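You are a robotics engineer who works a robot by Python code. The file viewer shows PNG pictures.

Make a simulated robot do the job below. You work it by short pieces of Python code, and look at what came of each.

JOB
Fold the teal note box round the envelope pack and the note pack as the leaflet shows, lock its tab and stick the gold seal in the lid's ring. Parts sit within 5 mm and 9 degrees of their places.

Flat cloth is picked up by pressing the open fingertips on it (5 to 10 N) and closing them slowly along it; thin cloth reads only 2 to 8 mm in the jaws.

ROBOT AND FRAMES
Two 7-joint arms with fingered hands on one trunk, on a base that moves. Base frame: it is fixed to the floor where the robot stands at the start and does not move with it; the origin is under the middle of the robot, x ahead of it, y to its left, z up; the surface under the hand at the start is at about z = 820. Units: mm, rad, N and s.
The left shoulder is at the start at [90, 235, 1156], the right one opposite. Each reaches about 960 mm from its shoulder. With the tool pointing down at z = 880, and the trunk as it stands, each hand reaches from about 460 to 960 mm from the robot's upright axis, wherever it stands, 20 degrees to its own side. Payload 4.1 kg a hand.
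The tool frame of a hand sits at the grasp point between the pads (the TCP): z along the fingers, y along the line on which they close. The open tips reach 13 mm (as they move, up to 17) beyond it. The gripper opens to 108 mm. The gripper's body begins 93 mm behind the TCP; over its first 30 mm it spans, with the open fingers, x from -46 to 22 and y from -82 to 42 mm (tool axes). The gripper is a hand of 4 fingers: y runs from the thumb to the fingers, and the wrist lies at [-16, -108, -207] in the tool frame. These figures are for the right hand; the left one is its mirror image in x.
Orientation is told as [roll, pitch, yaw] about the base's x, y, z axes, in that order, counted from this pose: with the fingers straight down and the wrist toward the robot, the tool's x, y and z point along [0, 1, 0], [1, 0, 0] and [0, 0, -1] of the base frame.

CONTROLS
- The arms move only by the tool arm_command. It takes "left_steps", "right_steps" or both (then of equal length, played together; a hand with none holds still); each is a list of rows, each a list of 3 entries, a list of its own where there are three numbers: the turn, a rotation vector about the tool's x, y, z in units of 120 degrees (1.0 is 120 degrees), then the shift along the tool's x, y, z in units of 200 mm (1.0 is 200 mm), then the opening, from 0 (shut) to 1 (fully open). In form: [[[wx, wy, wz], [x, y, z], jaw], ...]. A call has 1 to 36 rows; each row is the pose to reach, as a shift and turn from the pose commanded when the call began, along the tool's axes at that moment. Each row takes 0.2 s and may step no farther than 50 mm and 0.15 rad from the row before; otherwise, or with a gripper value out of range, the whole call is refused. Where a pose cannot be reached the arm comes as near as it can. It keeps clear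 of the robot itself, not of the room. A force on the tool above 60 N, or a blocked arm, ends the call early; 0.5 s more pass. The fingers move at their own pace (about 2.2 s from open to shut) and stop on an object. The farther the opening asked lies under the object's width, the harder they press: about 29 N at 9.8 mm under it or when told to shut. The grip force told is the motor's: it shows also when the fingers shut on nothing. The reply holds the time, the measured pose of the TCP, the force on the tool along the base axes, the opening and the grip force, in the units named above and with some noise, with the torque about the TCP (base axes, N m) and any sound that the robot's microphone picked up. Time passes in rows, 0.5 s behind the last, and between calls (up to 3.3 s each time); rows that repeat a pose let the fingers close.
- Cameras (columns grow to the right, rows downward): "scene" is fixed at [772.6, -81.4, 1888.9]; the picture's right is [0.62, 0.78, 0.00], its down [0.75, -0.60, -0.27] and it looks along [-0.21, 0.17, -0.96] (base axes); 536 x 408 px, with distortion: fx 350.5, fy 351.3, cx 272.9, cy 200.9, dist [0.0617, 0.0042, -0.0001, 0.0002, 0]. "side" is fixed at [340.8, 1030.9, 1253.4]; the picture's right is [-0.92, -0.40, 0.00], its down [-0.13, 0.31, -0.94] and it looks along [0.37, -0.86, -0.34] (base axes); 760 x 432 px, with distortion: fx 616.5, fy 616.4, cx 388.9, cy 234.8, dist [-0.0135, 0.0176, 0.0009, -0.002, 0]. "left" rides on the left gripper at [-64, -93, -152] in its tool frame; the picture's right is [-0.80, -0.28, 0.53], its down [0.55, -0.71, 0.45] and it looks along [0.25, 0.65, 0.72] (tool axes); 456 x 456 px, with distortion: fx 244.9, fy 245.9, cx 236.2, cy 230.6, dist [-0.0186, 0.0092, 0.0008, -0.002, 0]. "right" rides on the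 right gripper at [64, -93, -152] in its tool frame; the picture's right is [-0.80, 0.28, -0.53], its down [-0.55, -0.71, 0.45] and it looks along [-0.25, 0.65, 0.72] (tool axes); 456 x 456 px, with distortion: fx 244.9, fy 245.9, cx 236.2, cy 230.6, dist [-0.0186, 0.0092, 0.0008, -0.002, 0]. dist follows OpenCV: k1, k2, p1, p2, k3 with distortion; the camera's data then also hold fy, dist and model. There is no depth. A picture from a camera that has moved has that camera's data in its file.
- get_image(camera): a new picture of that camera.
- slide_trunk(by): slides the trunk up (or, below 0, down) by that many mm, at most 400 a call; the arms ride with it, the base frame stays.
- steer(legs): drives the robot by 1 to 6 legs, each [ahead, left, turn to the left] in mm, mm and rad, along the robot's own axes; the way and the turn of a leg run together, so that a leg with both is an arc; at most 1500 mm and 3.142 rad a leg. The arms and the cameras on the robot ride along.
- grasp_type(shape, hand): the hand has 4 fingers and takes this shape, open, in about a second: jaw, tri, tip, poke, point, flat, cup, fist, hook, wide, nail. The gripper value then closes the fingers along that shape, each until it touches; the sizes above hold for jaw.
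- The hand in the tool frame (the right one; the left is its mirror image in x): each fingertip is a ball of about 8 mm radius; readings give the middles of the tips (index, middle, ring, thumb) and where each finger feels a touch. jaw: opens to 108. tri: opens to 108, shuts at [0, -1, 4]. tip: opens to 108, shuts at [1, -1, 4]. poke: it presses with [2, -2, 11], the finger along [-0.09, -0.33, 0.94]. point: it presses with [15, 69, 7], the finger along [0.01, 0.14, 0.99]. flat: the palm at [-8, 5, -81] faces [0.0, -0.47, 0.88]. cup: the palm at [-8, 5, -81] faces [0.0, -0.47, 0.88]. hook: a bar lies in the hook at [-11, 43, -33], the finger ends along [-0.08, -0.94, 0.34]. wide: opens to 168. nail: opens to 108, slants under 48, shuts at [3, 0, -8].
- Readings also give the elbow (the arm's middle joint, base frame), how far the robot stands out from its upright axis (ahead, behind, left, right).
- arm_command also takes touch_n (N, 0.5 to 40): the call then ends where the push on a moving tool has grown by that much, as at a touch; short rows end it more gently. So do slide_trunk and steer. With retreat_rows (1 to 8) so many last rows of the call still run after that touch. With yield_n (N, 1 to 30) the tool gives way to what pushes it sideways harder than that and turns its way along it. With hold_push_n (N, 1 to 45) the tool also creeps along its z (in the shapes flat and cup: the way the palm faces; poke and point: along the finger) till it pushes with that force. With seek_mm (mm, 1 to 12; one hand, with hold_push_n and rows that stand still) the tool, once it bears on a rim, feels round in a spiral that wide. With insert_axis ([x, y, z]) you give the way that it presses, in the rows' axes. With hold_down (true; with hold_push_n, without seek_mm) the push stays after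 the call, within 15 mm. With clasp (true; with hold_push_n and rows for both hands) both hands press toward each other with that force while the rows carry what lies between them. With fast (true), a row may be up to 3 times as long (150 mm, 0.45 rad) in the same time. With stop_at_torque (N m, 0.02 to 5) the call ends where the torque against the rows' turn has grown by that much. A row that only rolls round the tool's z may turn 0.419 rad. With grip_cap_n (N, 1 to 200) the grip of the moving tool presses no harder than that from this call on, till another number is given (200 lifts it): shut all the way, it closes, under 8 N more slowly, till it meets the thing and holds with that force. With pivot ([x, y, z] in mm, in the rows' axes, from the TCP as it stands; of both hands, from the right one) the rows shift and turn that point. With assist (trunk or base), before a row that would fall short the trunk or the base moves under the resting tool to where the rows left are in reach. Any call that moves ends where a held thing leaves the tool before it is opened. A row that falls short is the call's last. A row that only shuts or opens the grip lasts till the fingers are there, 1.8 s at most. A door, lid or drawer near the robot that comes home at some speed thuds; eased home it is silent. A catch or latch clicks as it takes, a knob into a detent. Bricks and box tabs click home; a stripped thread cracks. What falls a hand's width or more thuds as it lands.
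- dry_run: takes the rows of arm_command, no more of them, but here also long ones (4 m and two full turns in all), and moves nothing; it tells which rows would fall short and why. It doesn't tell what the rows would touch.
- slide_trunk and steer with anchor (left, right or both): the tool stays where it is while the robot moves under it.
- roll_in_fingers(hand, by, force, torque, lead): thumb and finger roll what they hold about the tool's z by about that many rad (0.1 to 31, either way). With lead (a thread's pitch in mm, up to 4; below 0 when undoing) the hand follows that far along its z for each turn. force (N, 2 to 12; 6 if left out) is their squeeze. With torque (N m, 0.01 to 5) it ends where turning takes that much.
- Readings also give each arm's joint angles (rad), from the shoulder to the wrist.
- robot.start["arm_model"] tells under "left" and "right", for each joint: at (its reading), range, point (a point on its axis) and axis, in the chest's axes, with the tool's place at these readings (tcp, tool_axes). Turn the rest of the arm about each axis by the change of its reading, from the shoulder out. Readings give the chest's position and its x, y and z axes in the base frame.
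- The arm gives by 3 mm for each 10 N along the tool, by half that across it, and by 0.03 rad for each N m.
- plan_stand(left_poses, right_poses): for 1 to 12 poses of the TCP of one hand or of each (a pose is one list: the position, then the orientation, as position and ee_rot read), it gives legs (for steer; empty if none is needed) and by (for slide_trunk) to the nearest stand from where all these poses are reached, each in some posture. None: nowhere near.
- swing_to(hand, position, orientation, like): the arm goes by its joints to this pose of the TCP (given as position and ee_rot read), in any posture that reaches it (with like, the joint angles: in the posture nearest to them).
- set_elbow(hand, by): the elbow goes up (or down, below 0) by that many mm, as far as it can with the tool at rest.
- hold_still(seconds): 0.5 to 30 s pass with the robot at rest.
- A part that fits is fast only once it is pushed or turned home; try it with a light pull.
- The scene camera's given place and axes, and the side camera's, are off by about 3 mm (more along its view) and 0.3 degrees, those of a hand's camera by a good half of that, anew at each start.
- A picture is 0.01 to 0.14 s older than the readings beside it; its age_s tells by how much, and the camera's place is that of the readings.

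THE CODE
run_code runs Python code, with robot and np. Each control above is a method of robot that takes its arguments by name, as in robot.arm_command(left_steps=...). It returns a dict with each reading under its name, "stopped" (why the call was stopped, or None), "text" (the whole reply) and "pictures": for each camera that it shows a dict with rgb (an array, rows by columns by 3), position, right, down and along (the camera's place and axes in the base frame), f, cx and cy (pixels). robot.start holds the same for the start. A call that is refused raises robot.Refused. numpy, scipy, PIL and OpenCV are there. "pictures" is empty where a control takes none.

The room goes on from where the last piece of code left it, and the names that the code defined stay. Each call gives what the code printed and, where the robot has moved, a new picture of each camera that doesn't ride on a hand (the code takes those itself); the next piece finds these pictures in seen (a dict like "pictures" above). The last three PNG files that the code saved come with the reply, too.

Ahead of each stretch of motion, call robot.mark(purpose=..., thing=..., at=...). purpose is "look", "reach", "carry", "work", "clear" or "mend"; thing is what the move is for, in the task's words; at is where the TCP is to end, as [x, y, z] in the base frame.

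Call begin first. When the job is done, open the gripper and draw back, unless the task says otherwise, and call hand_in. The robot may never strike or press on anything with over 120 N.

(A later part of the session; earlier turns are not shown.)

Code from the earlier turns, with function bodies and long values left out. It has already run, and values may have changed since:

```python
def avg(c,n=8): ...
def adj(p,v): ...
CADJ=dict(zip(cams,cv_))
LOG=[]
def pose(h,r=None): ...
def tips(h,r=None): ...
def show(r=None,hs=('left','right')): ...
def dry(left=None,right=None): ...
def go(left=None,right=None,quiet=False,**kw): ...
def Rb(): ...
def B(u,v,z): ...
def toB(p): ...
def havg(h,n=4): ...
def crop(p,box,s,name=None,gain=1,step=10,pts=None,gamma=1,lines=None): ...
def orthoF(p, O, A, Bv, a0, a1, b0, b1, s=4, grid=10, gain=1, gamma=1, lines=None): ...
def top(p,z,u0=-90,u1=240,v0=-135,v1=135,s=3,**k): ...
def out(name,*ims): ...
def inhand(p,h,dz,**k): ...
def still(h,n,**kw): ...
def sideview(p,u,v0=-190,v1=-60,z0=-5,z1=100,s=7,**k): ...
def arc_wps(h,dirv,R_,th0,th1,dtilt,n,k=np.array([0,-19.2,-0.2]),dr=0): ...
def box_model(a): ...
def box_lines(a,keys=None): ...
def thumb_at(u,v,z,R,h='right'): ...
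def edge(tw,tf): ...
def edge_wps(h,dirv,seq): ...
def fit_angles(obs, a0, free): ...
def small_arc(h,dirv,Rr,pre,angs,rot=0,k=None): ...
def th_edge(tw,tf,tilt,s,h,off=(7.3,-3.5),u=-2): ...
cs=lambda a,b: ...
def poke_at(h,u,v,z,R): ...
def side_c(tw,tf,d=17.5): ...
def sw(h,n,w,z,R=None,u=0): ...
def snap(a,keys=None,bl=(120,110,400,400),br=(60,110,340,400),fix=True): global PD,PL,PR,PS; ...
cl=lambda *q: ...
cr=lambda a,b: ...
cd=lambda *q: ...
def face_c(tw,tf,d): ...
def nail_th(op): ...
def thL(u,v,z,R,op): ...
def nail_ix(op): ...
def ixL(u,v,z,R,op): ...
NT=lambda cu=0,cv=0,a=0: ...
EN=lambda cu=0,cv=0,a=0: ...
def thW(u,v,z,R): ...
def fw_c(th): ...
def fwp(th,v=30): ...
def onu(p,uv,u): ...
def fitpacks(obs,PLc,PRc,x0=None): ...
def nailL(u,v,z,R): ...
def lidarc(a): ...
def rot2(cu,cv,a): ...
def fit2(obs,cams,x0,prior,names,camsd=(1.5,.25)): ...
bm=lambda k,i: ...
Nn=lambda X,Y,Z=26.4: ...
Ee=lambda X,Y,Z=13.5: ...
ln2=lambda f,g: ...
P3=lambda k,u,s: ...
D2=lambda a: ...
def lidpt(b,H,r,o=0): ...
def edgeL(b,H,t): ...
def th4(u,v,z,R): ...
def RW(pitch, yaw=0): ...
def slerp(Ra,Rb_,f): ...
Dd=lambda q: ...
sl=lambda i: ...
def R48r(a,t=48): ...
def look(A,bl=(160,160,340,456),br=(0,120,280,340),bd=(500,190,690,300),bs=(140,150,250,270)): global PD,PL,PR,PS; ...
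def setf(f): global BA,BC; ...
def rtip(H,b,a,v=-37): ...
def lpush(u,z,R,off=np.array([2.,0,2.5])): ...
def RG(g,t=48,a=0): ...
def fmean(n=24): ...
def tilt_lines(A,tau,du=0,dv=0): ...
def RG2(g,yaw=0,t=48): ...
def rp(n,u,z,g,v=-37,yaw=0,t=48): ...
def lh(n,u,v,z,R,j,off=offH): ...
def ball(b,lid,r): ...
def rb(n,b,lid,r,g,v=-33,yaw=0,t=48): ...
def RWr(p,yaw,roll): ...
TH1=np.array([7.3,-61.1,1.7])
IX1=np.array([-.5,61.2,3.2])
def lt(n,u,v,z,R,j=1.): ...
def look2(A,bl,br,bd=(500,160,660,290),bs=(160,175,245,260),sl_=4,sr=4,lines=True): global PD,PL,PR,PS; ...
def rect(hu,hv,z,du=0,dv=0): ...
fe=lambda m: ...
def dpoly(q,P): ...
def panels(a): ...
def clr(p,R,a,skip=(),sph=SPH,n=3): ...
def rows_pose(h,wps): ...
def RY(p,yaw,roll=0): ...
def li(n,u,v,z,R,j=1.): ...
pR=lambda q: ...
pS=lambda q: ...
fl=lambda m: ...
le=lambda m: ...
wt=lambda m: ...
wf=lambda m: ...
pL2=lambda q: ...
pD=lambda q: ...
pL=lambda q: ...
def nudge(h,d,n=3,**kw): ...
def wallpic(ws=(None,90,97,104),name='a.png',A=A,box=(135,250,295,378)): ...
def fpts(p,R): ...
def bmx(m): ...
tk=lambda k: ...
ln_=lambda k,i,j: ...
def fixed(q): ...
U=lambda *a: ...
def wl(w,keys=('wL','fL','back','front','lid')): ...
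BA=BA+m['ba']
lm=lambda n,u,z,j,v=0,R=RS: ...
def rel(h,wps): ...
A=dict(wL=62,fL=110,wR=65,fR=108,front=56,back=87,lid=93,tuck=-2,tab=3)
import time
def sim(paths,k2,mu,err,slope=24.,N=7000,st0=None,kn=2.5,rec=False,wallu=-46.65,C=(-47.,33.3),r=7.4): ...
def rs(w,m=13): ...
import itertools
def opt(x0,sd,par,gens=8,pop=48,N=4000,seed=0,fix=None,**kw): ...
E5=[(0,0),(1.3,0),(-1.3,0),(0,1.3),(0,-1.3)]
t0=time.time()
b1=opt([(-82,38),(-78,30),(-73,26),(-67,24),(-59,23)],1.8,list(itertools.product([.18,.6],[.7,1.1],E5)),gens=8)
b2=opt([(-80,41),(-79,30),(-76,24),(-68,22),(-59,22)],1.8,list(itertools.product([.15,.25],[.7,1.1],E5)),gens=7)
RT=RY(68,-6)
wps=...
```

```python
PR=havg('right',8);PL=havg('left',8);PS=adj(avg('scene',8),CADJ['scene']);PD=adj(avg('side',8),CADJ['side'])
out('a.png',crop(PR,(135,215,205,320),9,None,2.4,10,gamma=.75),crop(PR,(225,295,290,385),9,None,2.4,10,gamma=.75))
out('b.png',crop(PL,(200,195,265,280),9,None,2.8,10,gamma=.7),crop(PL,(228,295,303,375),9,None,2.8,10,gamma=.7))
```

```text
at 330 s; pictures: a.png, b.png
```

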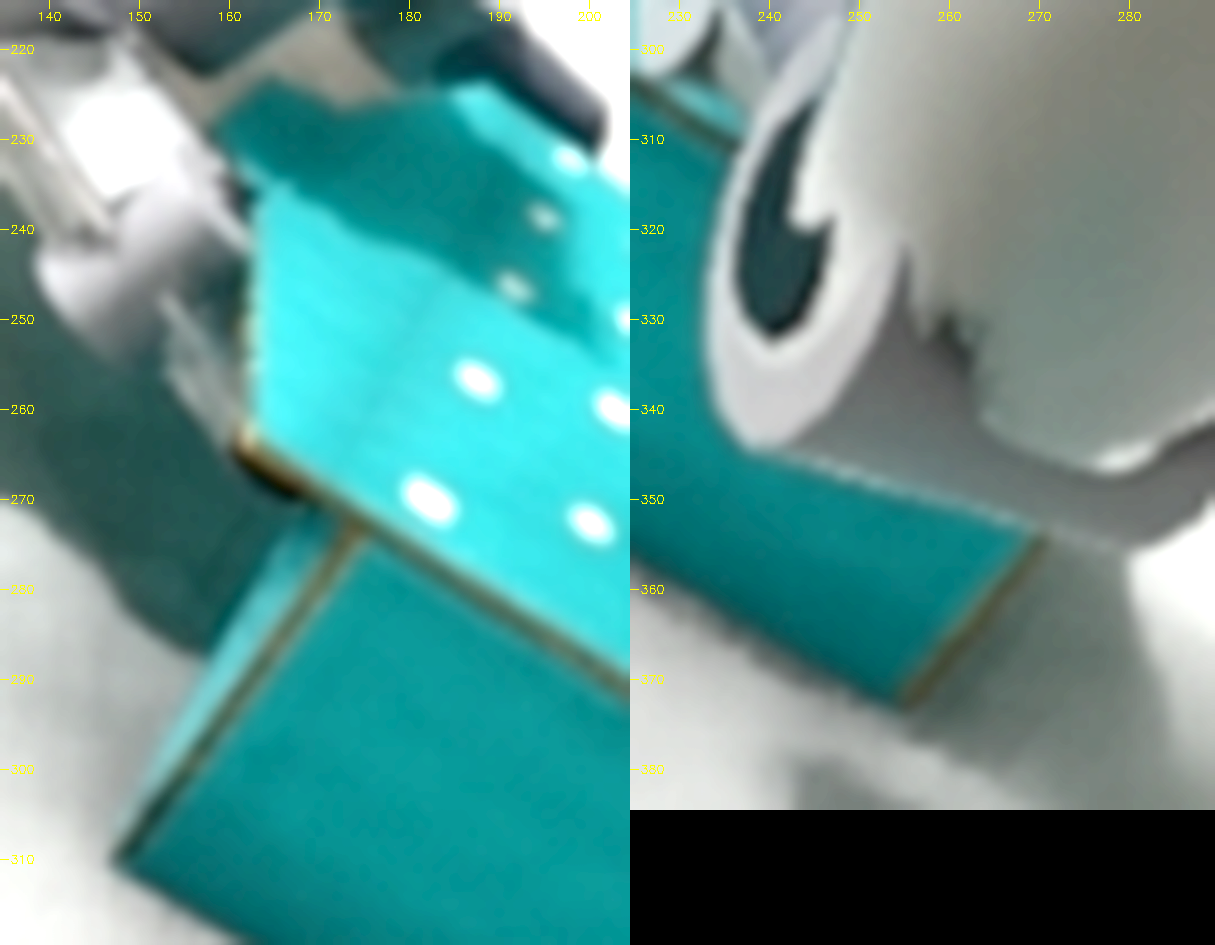

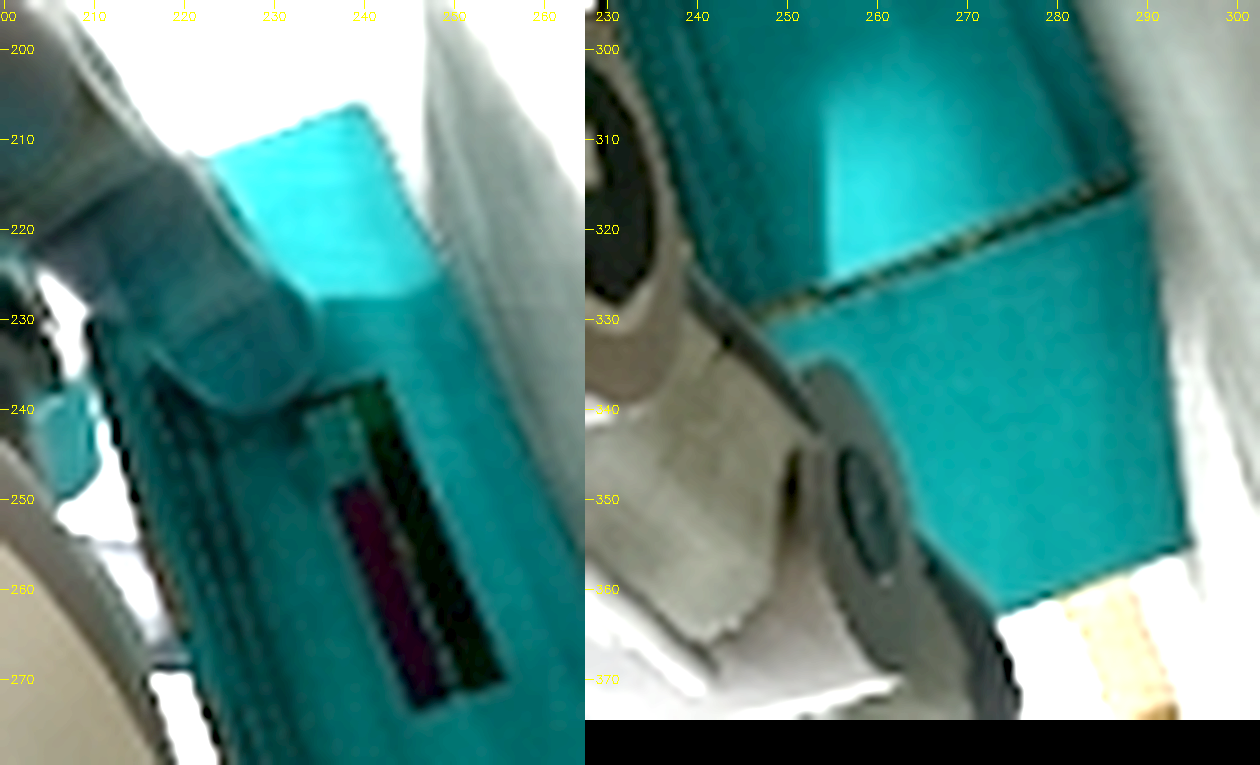

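```python
PR0=PR
PR=havg('right',8);PL=havg('left',8);PS=adj(avg('scene',8),CADJ['scene']);PD=adj(avg('side',8),CADJ['side'])
print(np.abs(PR['rgb'].astype(float)-PR0['rgb']).mean(), PR['position']-PR0['position'])
g=robot.get_image(camera='right'); print(g.keys()); print(g['text'][:600])
out('a.png',crop(PR,(135,215,205,320),9,None,2.4,10,gamma=.75),crop(PS,(180,180,245,240),12,None,1.8,10,gamma=.8))
```

```text
1.9610328819123832 [ 0.  -0.1 -0.1]
dict_keys(['stopped', 'text', 'taken', 'pictures'])
taken
at 333 s; pictures: a.png
```

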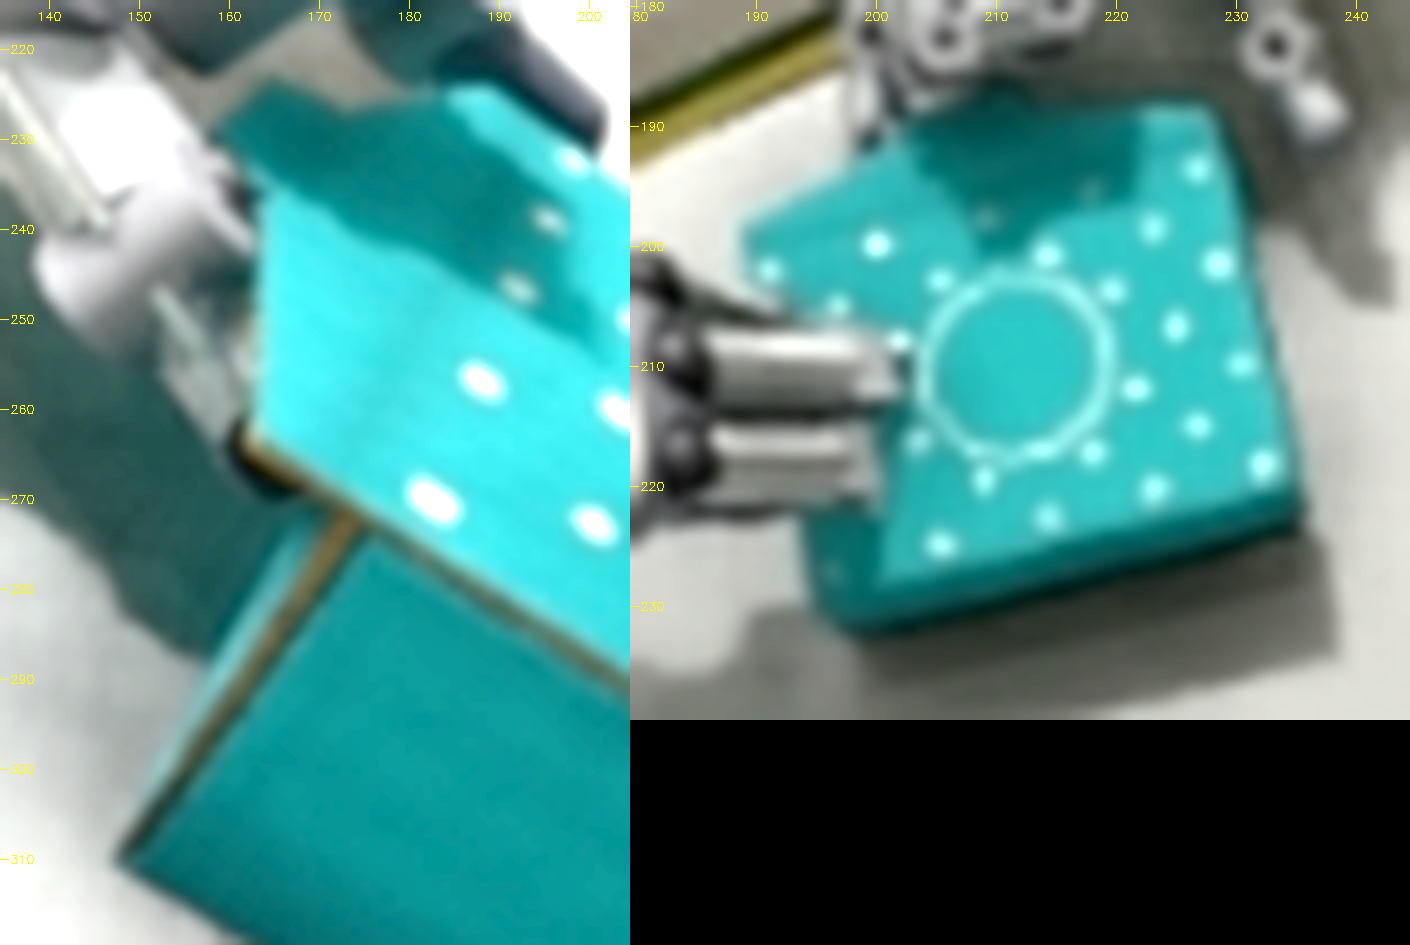

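```python
wps=rel('right',[(2,(-.5,0,-2.5),None),(4,(-4.2,0,-4.5),None),(2,(-4.2,0,-4.5),None)])
robot.mark(purpose='work',thing='lid of the note box (press on the front wall)',at=list(map(float,wps[-1][1])))
r=go(right=wps); show(r,['left'])
print(toB(tips('left')[0]),toB(tips('right')[0]))
PR=havg('right',8);PL=havg('left',8);PS=adj(avg('scene',8),CADJ['scene']);PD=adj(avg('side',8),CADJ['side'])
out('a.png',crop(PR,(135,215,205,320),9,None,2.4,10,gamma=.75),crop(PR,(225,295,290,385),9,None,2.4,10,gamma=.75))
out('b.png',crop(PL,(200,195,265,280),9,None,2.8,10,gamma=.7),crop(PL,(228,295,303,375),9,None,2.8,10,gamma=.7))
```

```text
t 335.1 stopped: None
right [430.7 -95.4 861.4] [ -0.23 -39.13  70.36] F [2.5, -0.8, 6.3] T [0.03, -0.04, 0.01] open 0.1 grip 0.1 poke
   tips [[1.8, 3.4, 4.3], [-9.8, -3.7, -50.8], [-27.3, -6.7, -58.7], [6.7, -3.5, -43.4]] q [0.599, 0.461, -0.386, 1.707, 1.611, -1.002, -0.815] elb [47.5, -401.2, 879.8]
  > left_mean force: [-0.51, 0.28, -0.22]
  > left_touch: [[3.7, 55.8, 11.5], -, -, -]
  > right_mean force: [2.95, -1.15, 6.49]
  > right_touch: [[2.1, 0.9, 8.5], -, -, -]
  > right joints allow a turn about the tool's z of: [2.269, -2.618]
t 335.1 stopped: None
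left [415.4 -16.3 845.5] [  68.01   -0.34 -118.14] F [-0.8, 0.6, 0.2] T [-0.05, 0.01, -0.08] open 100.0 grip 0.0 nail
   tips [[0.1, 52.2, 4.9], [9.2, -4.1, -49.5], [26.9, -7.8, -59.7], [6.5, -59.8, 2.2]] q [0.728, 0.974, -1.244, 1.874, -0.705, -0.073, 0.429] elb [180.2, 473.1, 993.9]
  > left_mean force: [-0.51, 0.28, -0.22]
  > left_touch: [[3.7, 55.8, 11.5], -, -, -]
  > right_mean force: [2.95, -1.15, 6.49]
  > right_touch: [[2.1, 0.9, 8.5], -, -, -]
  > right joints allow a turn about the tool's z of: [2.269, -2.618]
[-49.33 -20.92  22.77] [ -6.4  -30.53  38.9 ]
at 336 s; pictures: scene, side, a.png, b.png
```

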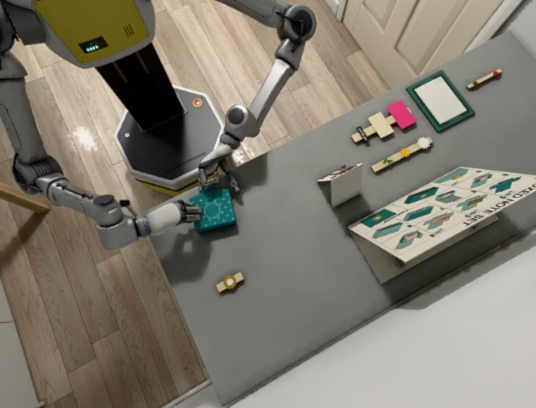

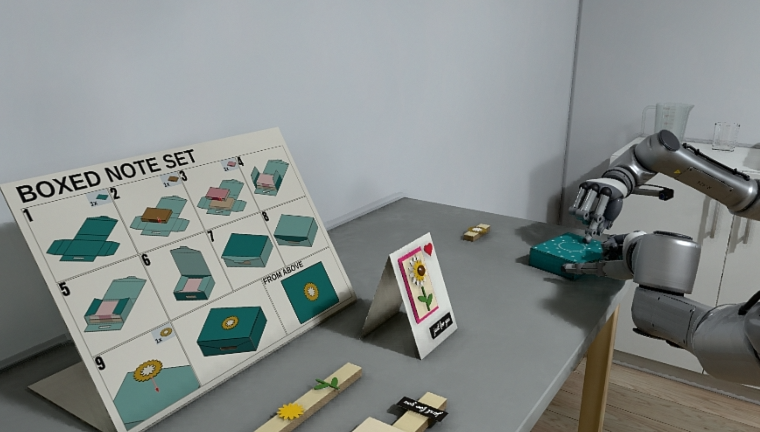

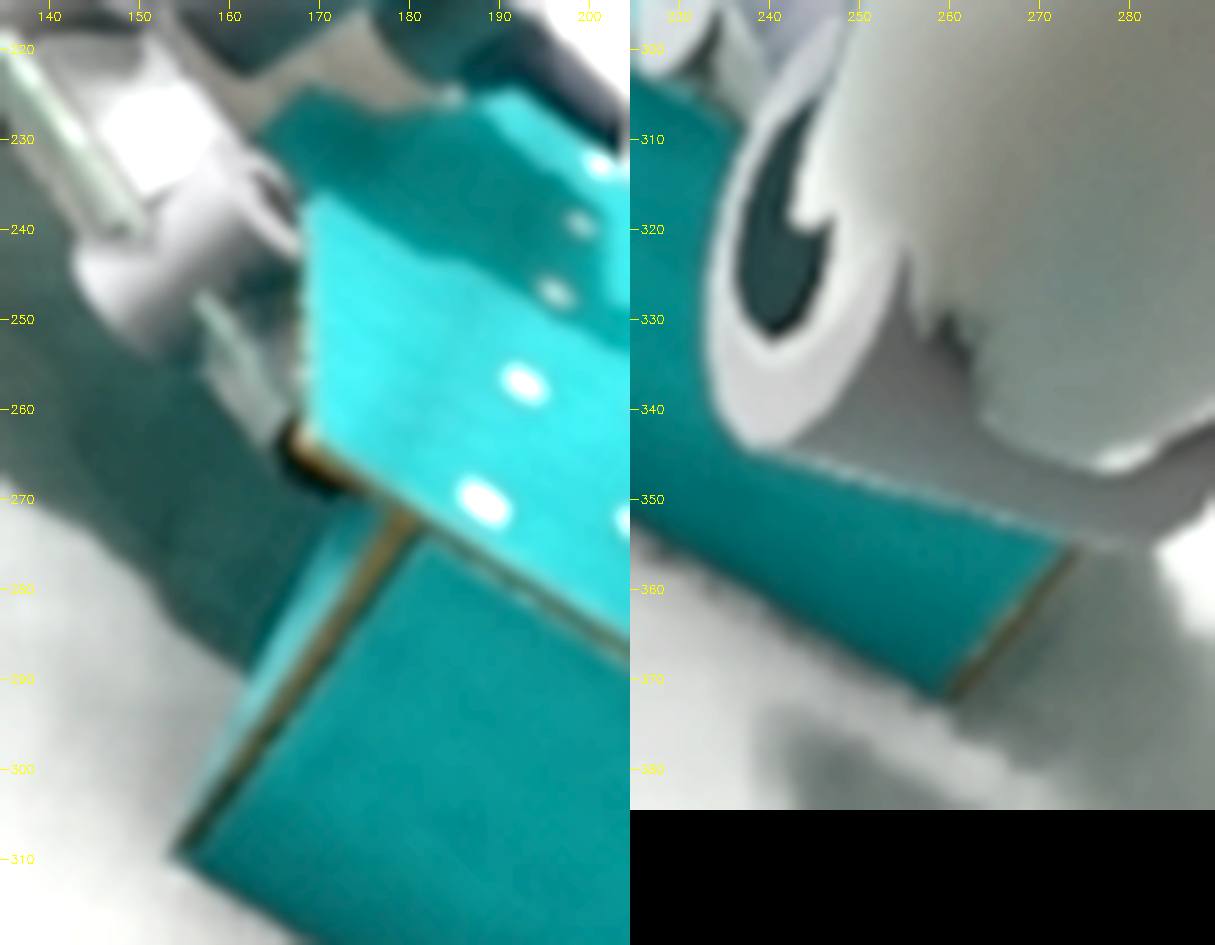

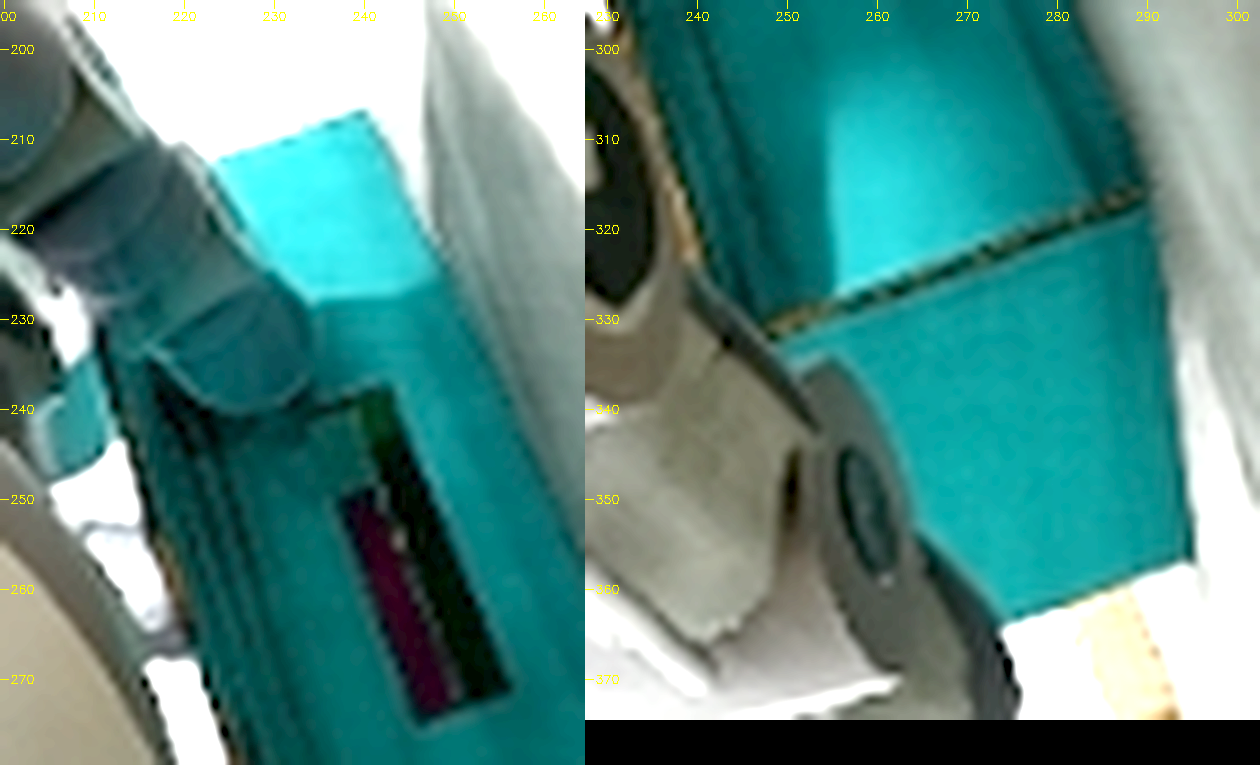

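```python
for l in LOG[-8:]:
    if 'left_position' in l: print(l['time_s'],l['left_position'],l['left_opening'],l['left_fingertips'][0],l['left_fingertips'][3],'|',l['right_position'],l['right_fingertips'][0],l['right_joint angles'],l['robot x, y, heading'])
print(wps[-1][1], li(3,-54,-31,21,RT)[1])
PR=havg('right',8);PL=havg('left',8);PS=adj(avg('scene',8),CADJ['scene']);PD=adj(avg('side',8),CADJ['side'])
obs=[('R',U(154,309.7),bm('front',3)),('R',U(178.3,274),ln_('front',2,3)),('R',U(166,292),ln_('front',2,3)),('R',U(168.3,263.3),tk('cR')),('R',U(163.3,229.5),tk('tR')),('R',U(168.7,224),tk('tL')),('R',U(191,224.6),tk('cL')),
('R',U(185,274),ln_('lid',2,3)),('R',U(203,285.5),ln_('lid',2,3)),('R',U(260.3,372),bm('back',3)),('R',U(273.7,355.3),ln_('back',2,3)),
('L',U(240,206.8),bm('front',3)),('L',U(223.5,212.3),ln_('front',2,3)),('L',U(290,315.8),bm('front',0)),('L',U(249,330.8),ln_('front',0,1)),('L',U(232.7,239.8),sl(2)),('L',U(242.5,237.3),sl(3)),('L',U(256.3,271.5),sl(0)),('L',U(246,275),sl(1)),('L',U(295,357),bm('back',0)),('L',U(274,363.7),ln_('back',0,1))]
names=['bu','bv','ba','front','back','lid','tuck','tab']
m=fit2(obs,{'R':PR,'L':PL},np.array([3,1,0,90,90,90,0,2.]),np.array([5,5,3,5,3,3,6,6.]),names)
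print({k:np.round(rot2(m['bu'],m['bv'],m['ba'])(*v),1) for k,v in bmx(m)['tk'].items()})
out('a.png',crop(PR,(135,215,205,320),9,None,2.4,10,gamma=.75),crop(PL,(200,195,265,280),9,None,2.8,10,gamma=.7))
```

```text
308.3 [403.7, -44.7, 840.4] 106.2 [-0.5, 59.5, 4.2] [7.4, -61.9, 1.3] | [434.3, -96.7, 862.4] [1.5, 4.0, 3.9] [0.609, 0.459, -0.386, 1.691, 1.616, -1.007, -0.819] [-207.4, 21.8, -0.166]
311.2 [398.7, -43.3, 841.7] 80.6 [-0.9, 47.6, 4.0] [5.3, -48.4, 2.0] | [434.1, -97.1, 862.2] [1.5, 4.0, 3.9] [0.609, 0.461, -0.386, 1.691, 1.616, -1.007, -0.82] [-207.4, 21.8, -0.166]
315.6 [407.7, -18.9, 838.4] 105.5 [0.2, 60.8, 3.6] [6.5, -59.8, 2.2] | [433.9, -97.0, 862.4] [1.5, 4.0, 3.9] [0.609, 0.461, -0.386, 1.695, 1.616, -1.007, -0.817] [-207.4, 21.8, -0.168]
316.2 [404.7, -22.0, 838.1] 105.5 [0.2, 60.8, 3.6] [6.5, -59.8, 2.2] | [434.0, -96.8, 862.5] [1.5, 4.0, 3.9] [0.609, 0.461, -0.386, 1.695, 1.616, -1.007, -0.817] [-207.4, 21.8, -0.166]
320.9 [375.6, -69.1, 841.0] 105.6 [0.2, 60.8, 3.6] [6.5, -59.8, 2.2] | [434.0, -97.4, 863.7] [1.5, 4.0, 3.9] [0.609, 0.461, -0.386, 1.693, 1.616, -1.007, -0.817] [-207.4, 21.8, -0.166]
321.8 [376.4, -63.5, 841.3] 105.6 [-0.2, 61.5, 4.0] [6.5, -59.8, 2.2] | [434.0, -97.4, 863.7] [1.5, 4.0, 3.9] [0.609, 0.461, -0.386, 1.693, 1.616, -1.007, -0.817] [-207.4, 21.8, -0.166]
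326.5 [415.5, -16.1, 845.4] 100.6 [-0.6, 60.4, 3.2] [6.5, -59.8, 2.2] | [432.4, -96.2, 863.5] [2.9, 1.4, 3.7] [0.609, 0.461, -0.386, 1.695, 1.616, -1.007, -0.815] [-207.4, 21.8, -0.166]
335.1 [415.4, -16.3, 845.5] 100.0 [0.1, 52.2, 4.9] [6.5, -59.8, 2.2] | [430.7, -95.4, 861.4] [1.8, 3.4, 4.3] [0.599, 0.461, -0.386, 1.707, 1.611, -1.002, -0.815] [-207.3, 21.8, -0.166]
[428.52 -94.6  859.  ] [413.34 -16.89 843.96]
cams [-1.6 -1.2  1.6  0.1  0.1  0.   1.1  0.8  0.2  0.   0.   0.2]
{'bu': (4.4, 1.7), 'bv': (5.1, 1.6), 'ba': (-1.4, 0.3), 'front': (88.4, 0.9), 'back': (90.0, 0.8), 'lid': (90.1, 0.9), 'tuck': (-1.8, 2.3), 'tab': (0.0, 5.3)}
[[0.1, -0.3], [-0.0, 0.0], [-0.0, 0.0], [0.4, -0.0], [-1.7, -0.0], [-0.3, -0.8], [0.4, 0.4], [-0.1, 0.0], [-0.0, 0.0], [-0.2, 0.1], [0.6, 0.0], [-0.1, -0.1], [0.2, 0.0], [-0.3, -0.0], [-0.2, 0.0], [0.3, 0.5], [0.1, -0.3], [0.4, 0.0], [-0.3, 0.3], [0.1, -0.4], [0.9, 0.0]]
{'cL': array([-50.1,  68.5,  33.8]), 'cR': array([-53.2, -55.5,  33.8]), 'rL': array([-61.4,  25. ,  34. ]), 'rR': array([-62.3, -11.5,  34. ]), 'tL': array([-70.5,  20.5,  34.3]), 'tR': array([-71.2,  -6.5,  34.3]), 'h2': array([-43.1,   6.3,  33.5]), 'h4': array([-61.9,   6.8,  34. ]), 'h5': array([-70.9,   7. ,  34.3])}
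at 339 s; pictures: a.png
```

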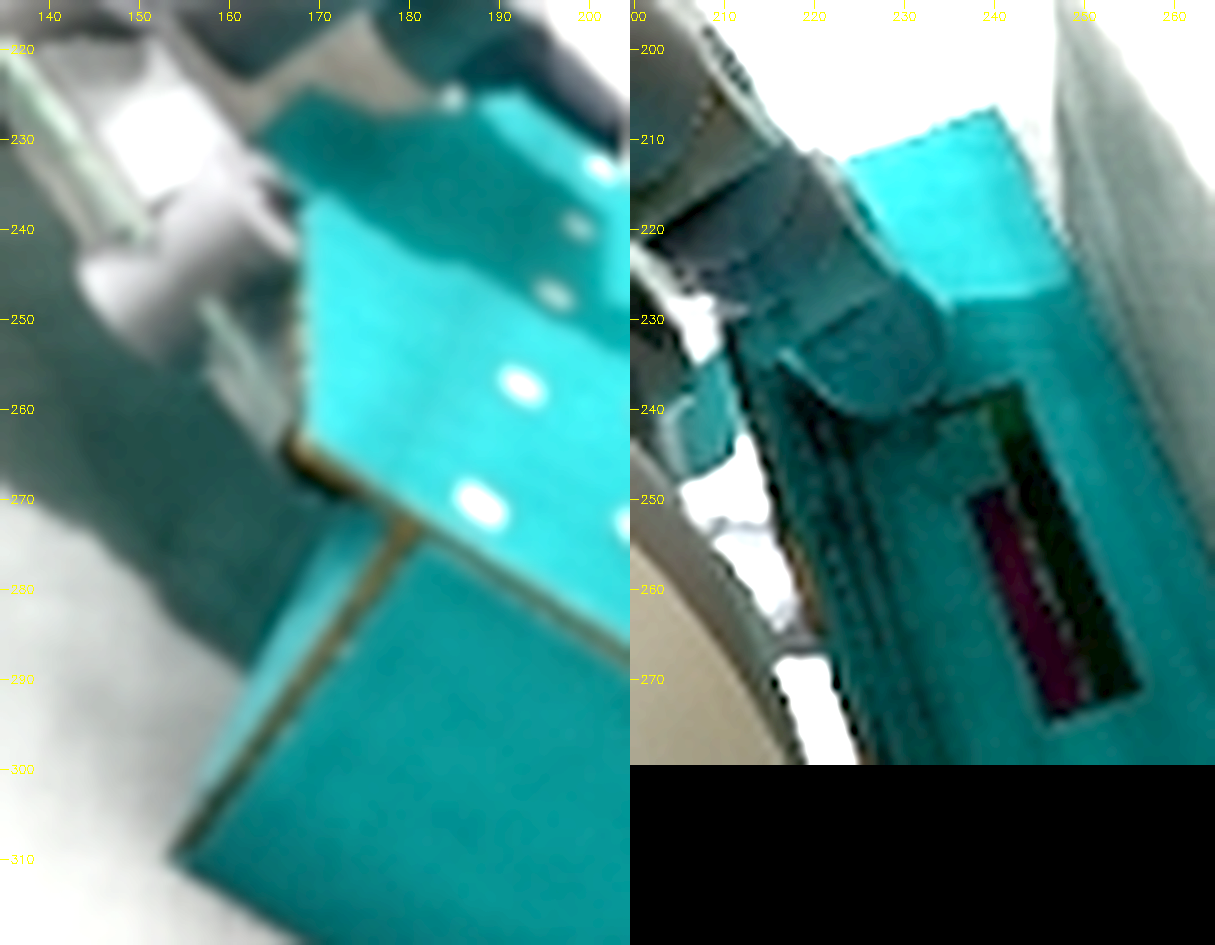

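```python
BC=B(m['bu'],m['bv'],0); BA=BA+m['ba']; print(BC,BA)
A.update(front=90,back=90,lid=90)
wl_=rel('left',[(3,(2.2,0,0),None),(4,(2.2,0,0),None)]); wr_=rel('right',[(3,(0,0,0),None),(2,(-.3,0,-2.2),None),(2,(-.3,0,-2.2),None)])
robot.mark(purpose='work',thing='front wall of the note box (press home under the lid)',at=list(map(float,wl_[-1][1])))
r=go(left=wl_,right=wr_)
print(toB(tips('left')[0]),toB(tips('right')[0]))
PR=havg('right',8);PL=havg('left',8)
out('a.png',crop(PR,(135,215,205,320),9,None,2.4,10,gamma=.75),crop(PR,(225,295,290,385),9,None,2.4,10,gamma=.75))
out('b.png',crop(PL,(200,195,265,280),9,None,2.8,10,gamma=.7),crop(PL,(228,295,303,375),9,None,2.8,10,gamma=.7))
```

```text
[454.37 -60.94 821.3 ] -23.861431254884184
t 341.4 stopped: None
left [416.5 -15.7 845.2] [  68.01   -0.34 -118.26] F [-2.4, 2.0, -0.1] T [-0.01, -0.03, -0.2] open 97.6 grip 0.1 nail
   tips [[-0.3, 53.7, 4.6], [9.2, -4.1, -49.5], [26.9, -7.8, -59.7], [6.5, -59.8, 2.2]] q [0.726, 0.969, -1.237, 1.864, -0.703, -0.061, 0.428] elb [183.1, 473.6, 990.9]
right [430.4 -95.5 860.9] [ -0.4  -39.19  70.47] F [1.8, -1.1, 10.0] T [0.02, -0.02, -0.01] open 0.1 grip 0.1 poke
   tips [[1.8, 3.4, 4.3], [-9.8, -3.7, -50.8], [-27.3, -6.7, -58.7], [6.7, -3.5, -43.4]] q [0.599, 0.461, -0.384, 1.702, 1.616, -1.004, -0.822] elb [48.8, -402.6, 877.8]
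  > left_mean force: [-2.29, 2.24, 0.09]
  > left_touch: [[3.6, 59.3, 9.7], -, -, -]
  > right_mean force: [1.83, -1.28, 9.49]
  > right_touch: [[1.8, 0.4, 8.2], -, -, -]
  > left joints allow a turn about the tool's z of: [3.665, -1.571]
  > right joints allow a turn about the tool's z of: [2.269, -2.618]
[-52.91 -27.82  22.22] [-10.11 -36.09  38.41]
at 342 s; pictures: scene, side, a.png, b.png
```

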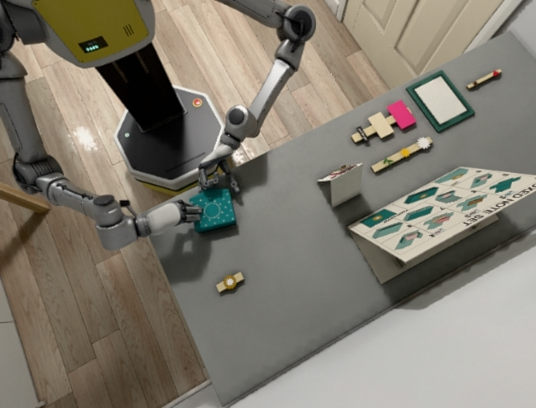

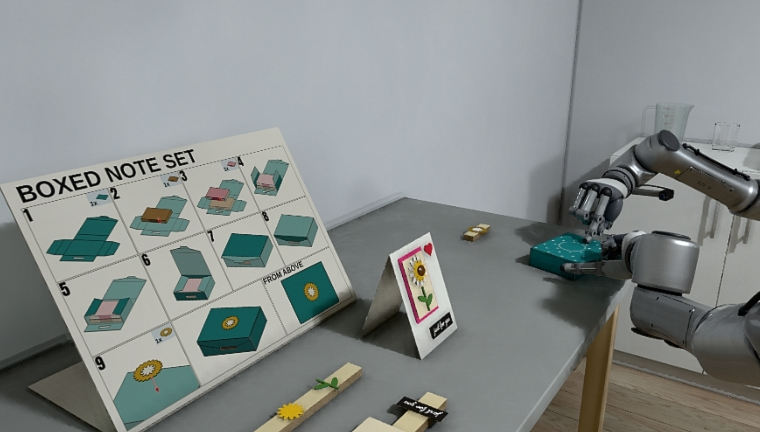

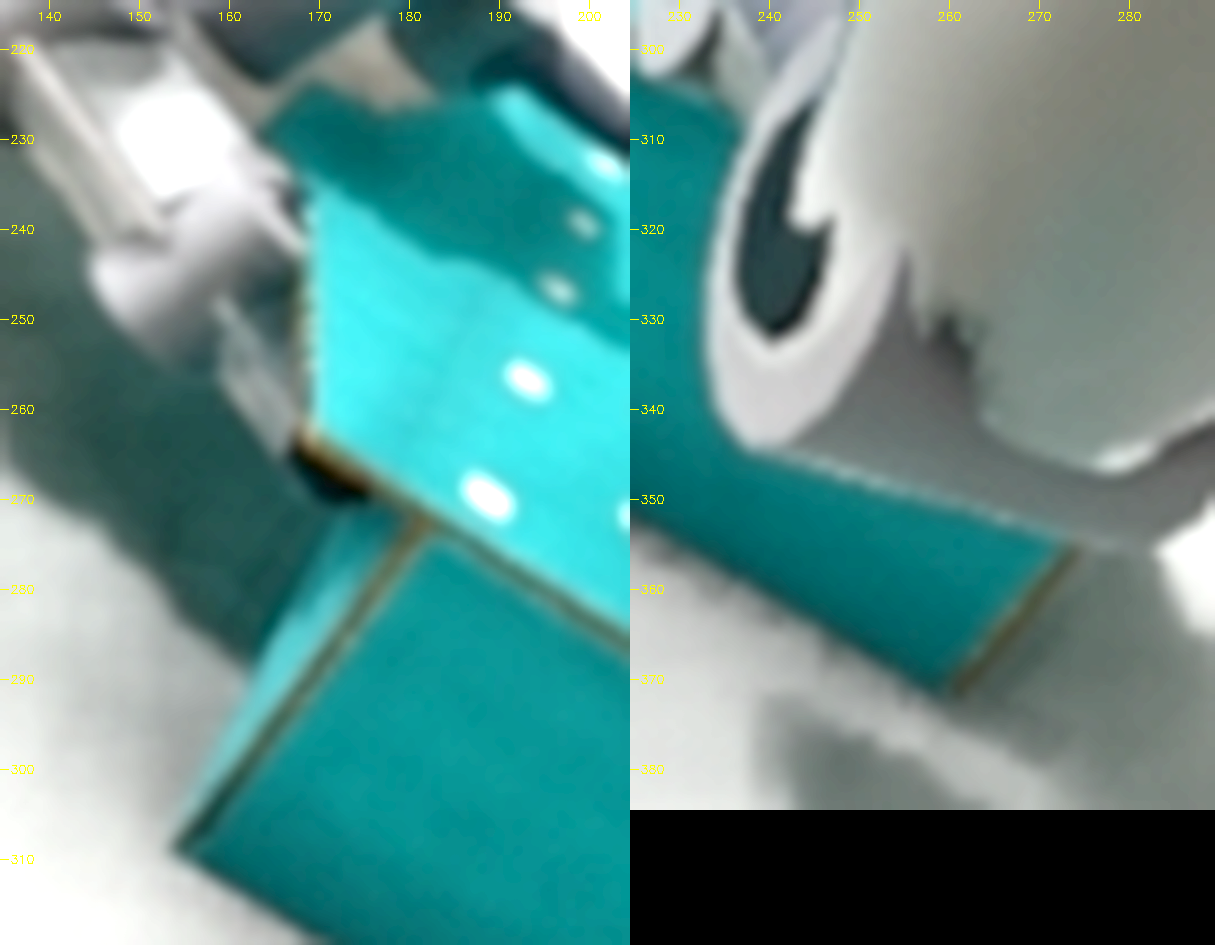

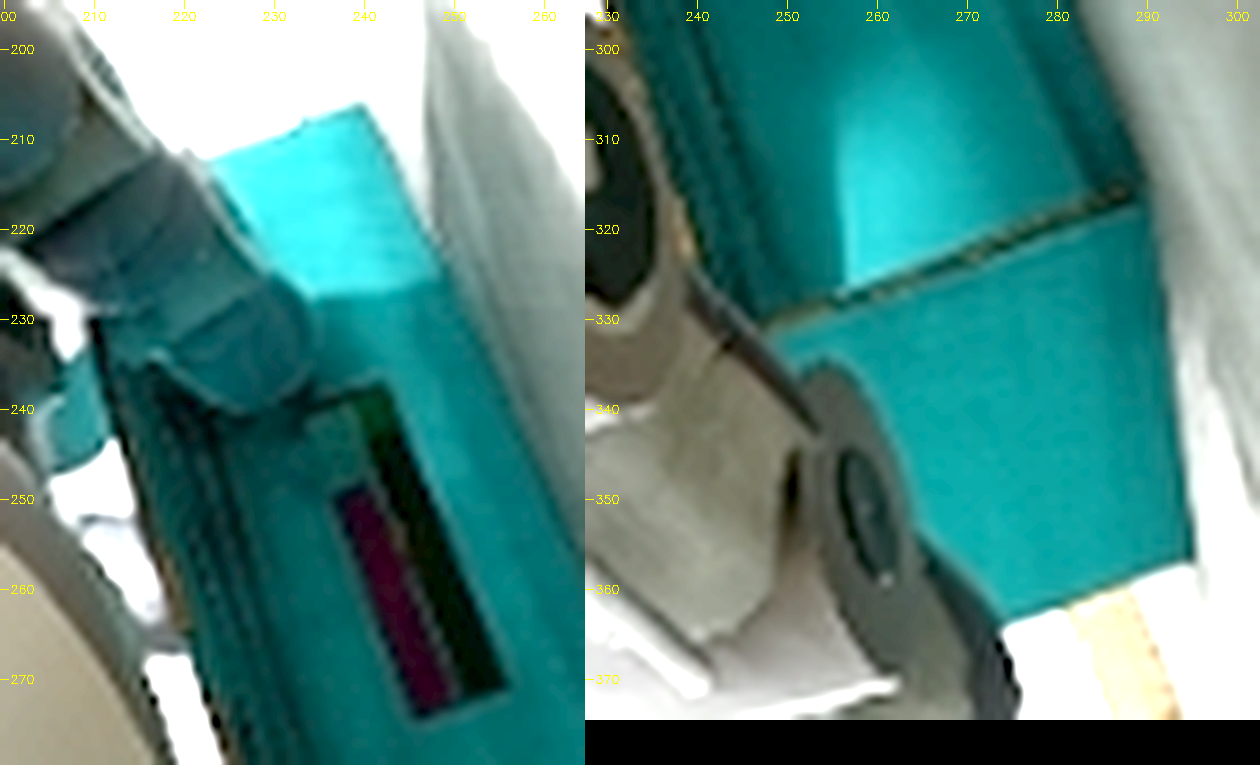

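```python
RT=RY(68,-6)
wps=[li(3,-68,-32,20,RT),li(3,-88,-20,24,RT),li(3,-88,-1,35,RT)]
robot.mark(purpose='reach',thing='lock tab of the tuck flap',at=list(map(float,wps[-1][1])))
r=go(left=wps); show(r,['right'])
print(toB(tips('left')[0]),toB(tips('right')[0]))
PR=havg('right',8);PL=havg('left',8)
p,R=pose('left')
out('a.png',crop(PR,(125,195,205,320),7,None,2.2,10,gamma=.75),crop(PR,(125,195,205,320),7,None,2.2,10,gamma=.75,lines=box_lines(A),pts=[tips('left')[0]]))
out('b.png',crop(PL,(200,195,300,320),7,None,2.4,10,gamma=.7),crop(PL,(200,195,300,320),7,None,2.4,10,gamma=.7,lines=box_lines(A),pts=[tips('left')[0]]))
```

```text
t 344.3 stopped: None
left [398.9  26.6 856.6] [  68.12   -0.06 -119.63] F [0.7, 0.1, -0.6] T [0.02, -0.01, 0.01] open 103.4 grip 0.0 nail
   tips [[0.1, 56.0, 4.4], [9.2, -4.1, -49.5], [26.9, -7.8, -59.7], [6.5, -59.8, 2.2]] q [0.63, 1.075, -1.141, 1.941, -0.707, 0.019, 0.405] elb [146.8, 510.9, 1000.7]
  > right_touch: [[2.0, 1.5, 7.5], -, -, -]
  > left joints allow a turn about the tool's z of: [1.047, -1.745]
t 344.3 stopped: None
right [430.5 -95.2 861.1] [ -0.34 -39.3   70.53] F [1.7, -0.4, 10.1] T [0.03, -0.01, -0.02] open 0.1 grip 0.0 poke
   tips [[1.8, 3.4, 4.3], [-9.8, -3.7, -50.8], [-27.3, -6.7, -58.7], [6.7, -3.5, -43.4]] q [0.599, 0.461, -0.386, 1.702, 1.616, -1.002, -0.822] elb [48.8, -402.6, 877.8]
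  > right_touch: [[2.0, 1.5, 7.5], -, -, -]
  > left joints allow a turn about the tool's z of: [1.047, -1.745]
[-87.67   1.48  33.81] [-10.14 -35.78  38.62]
at 344 s; pictures: scene, side, a.png, b.png
```

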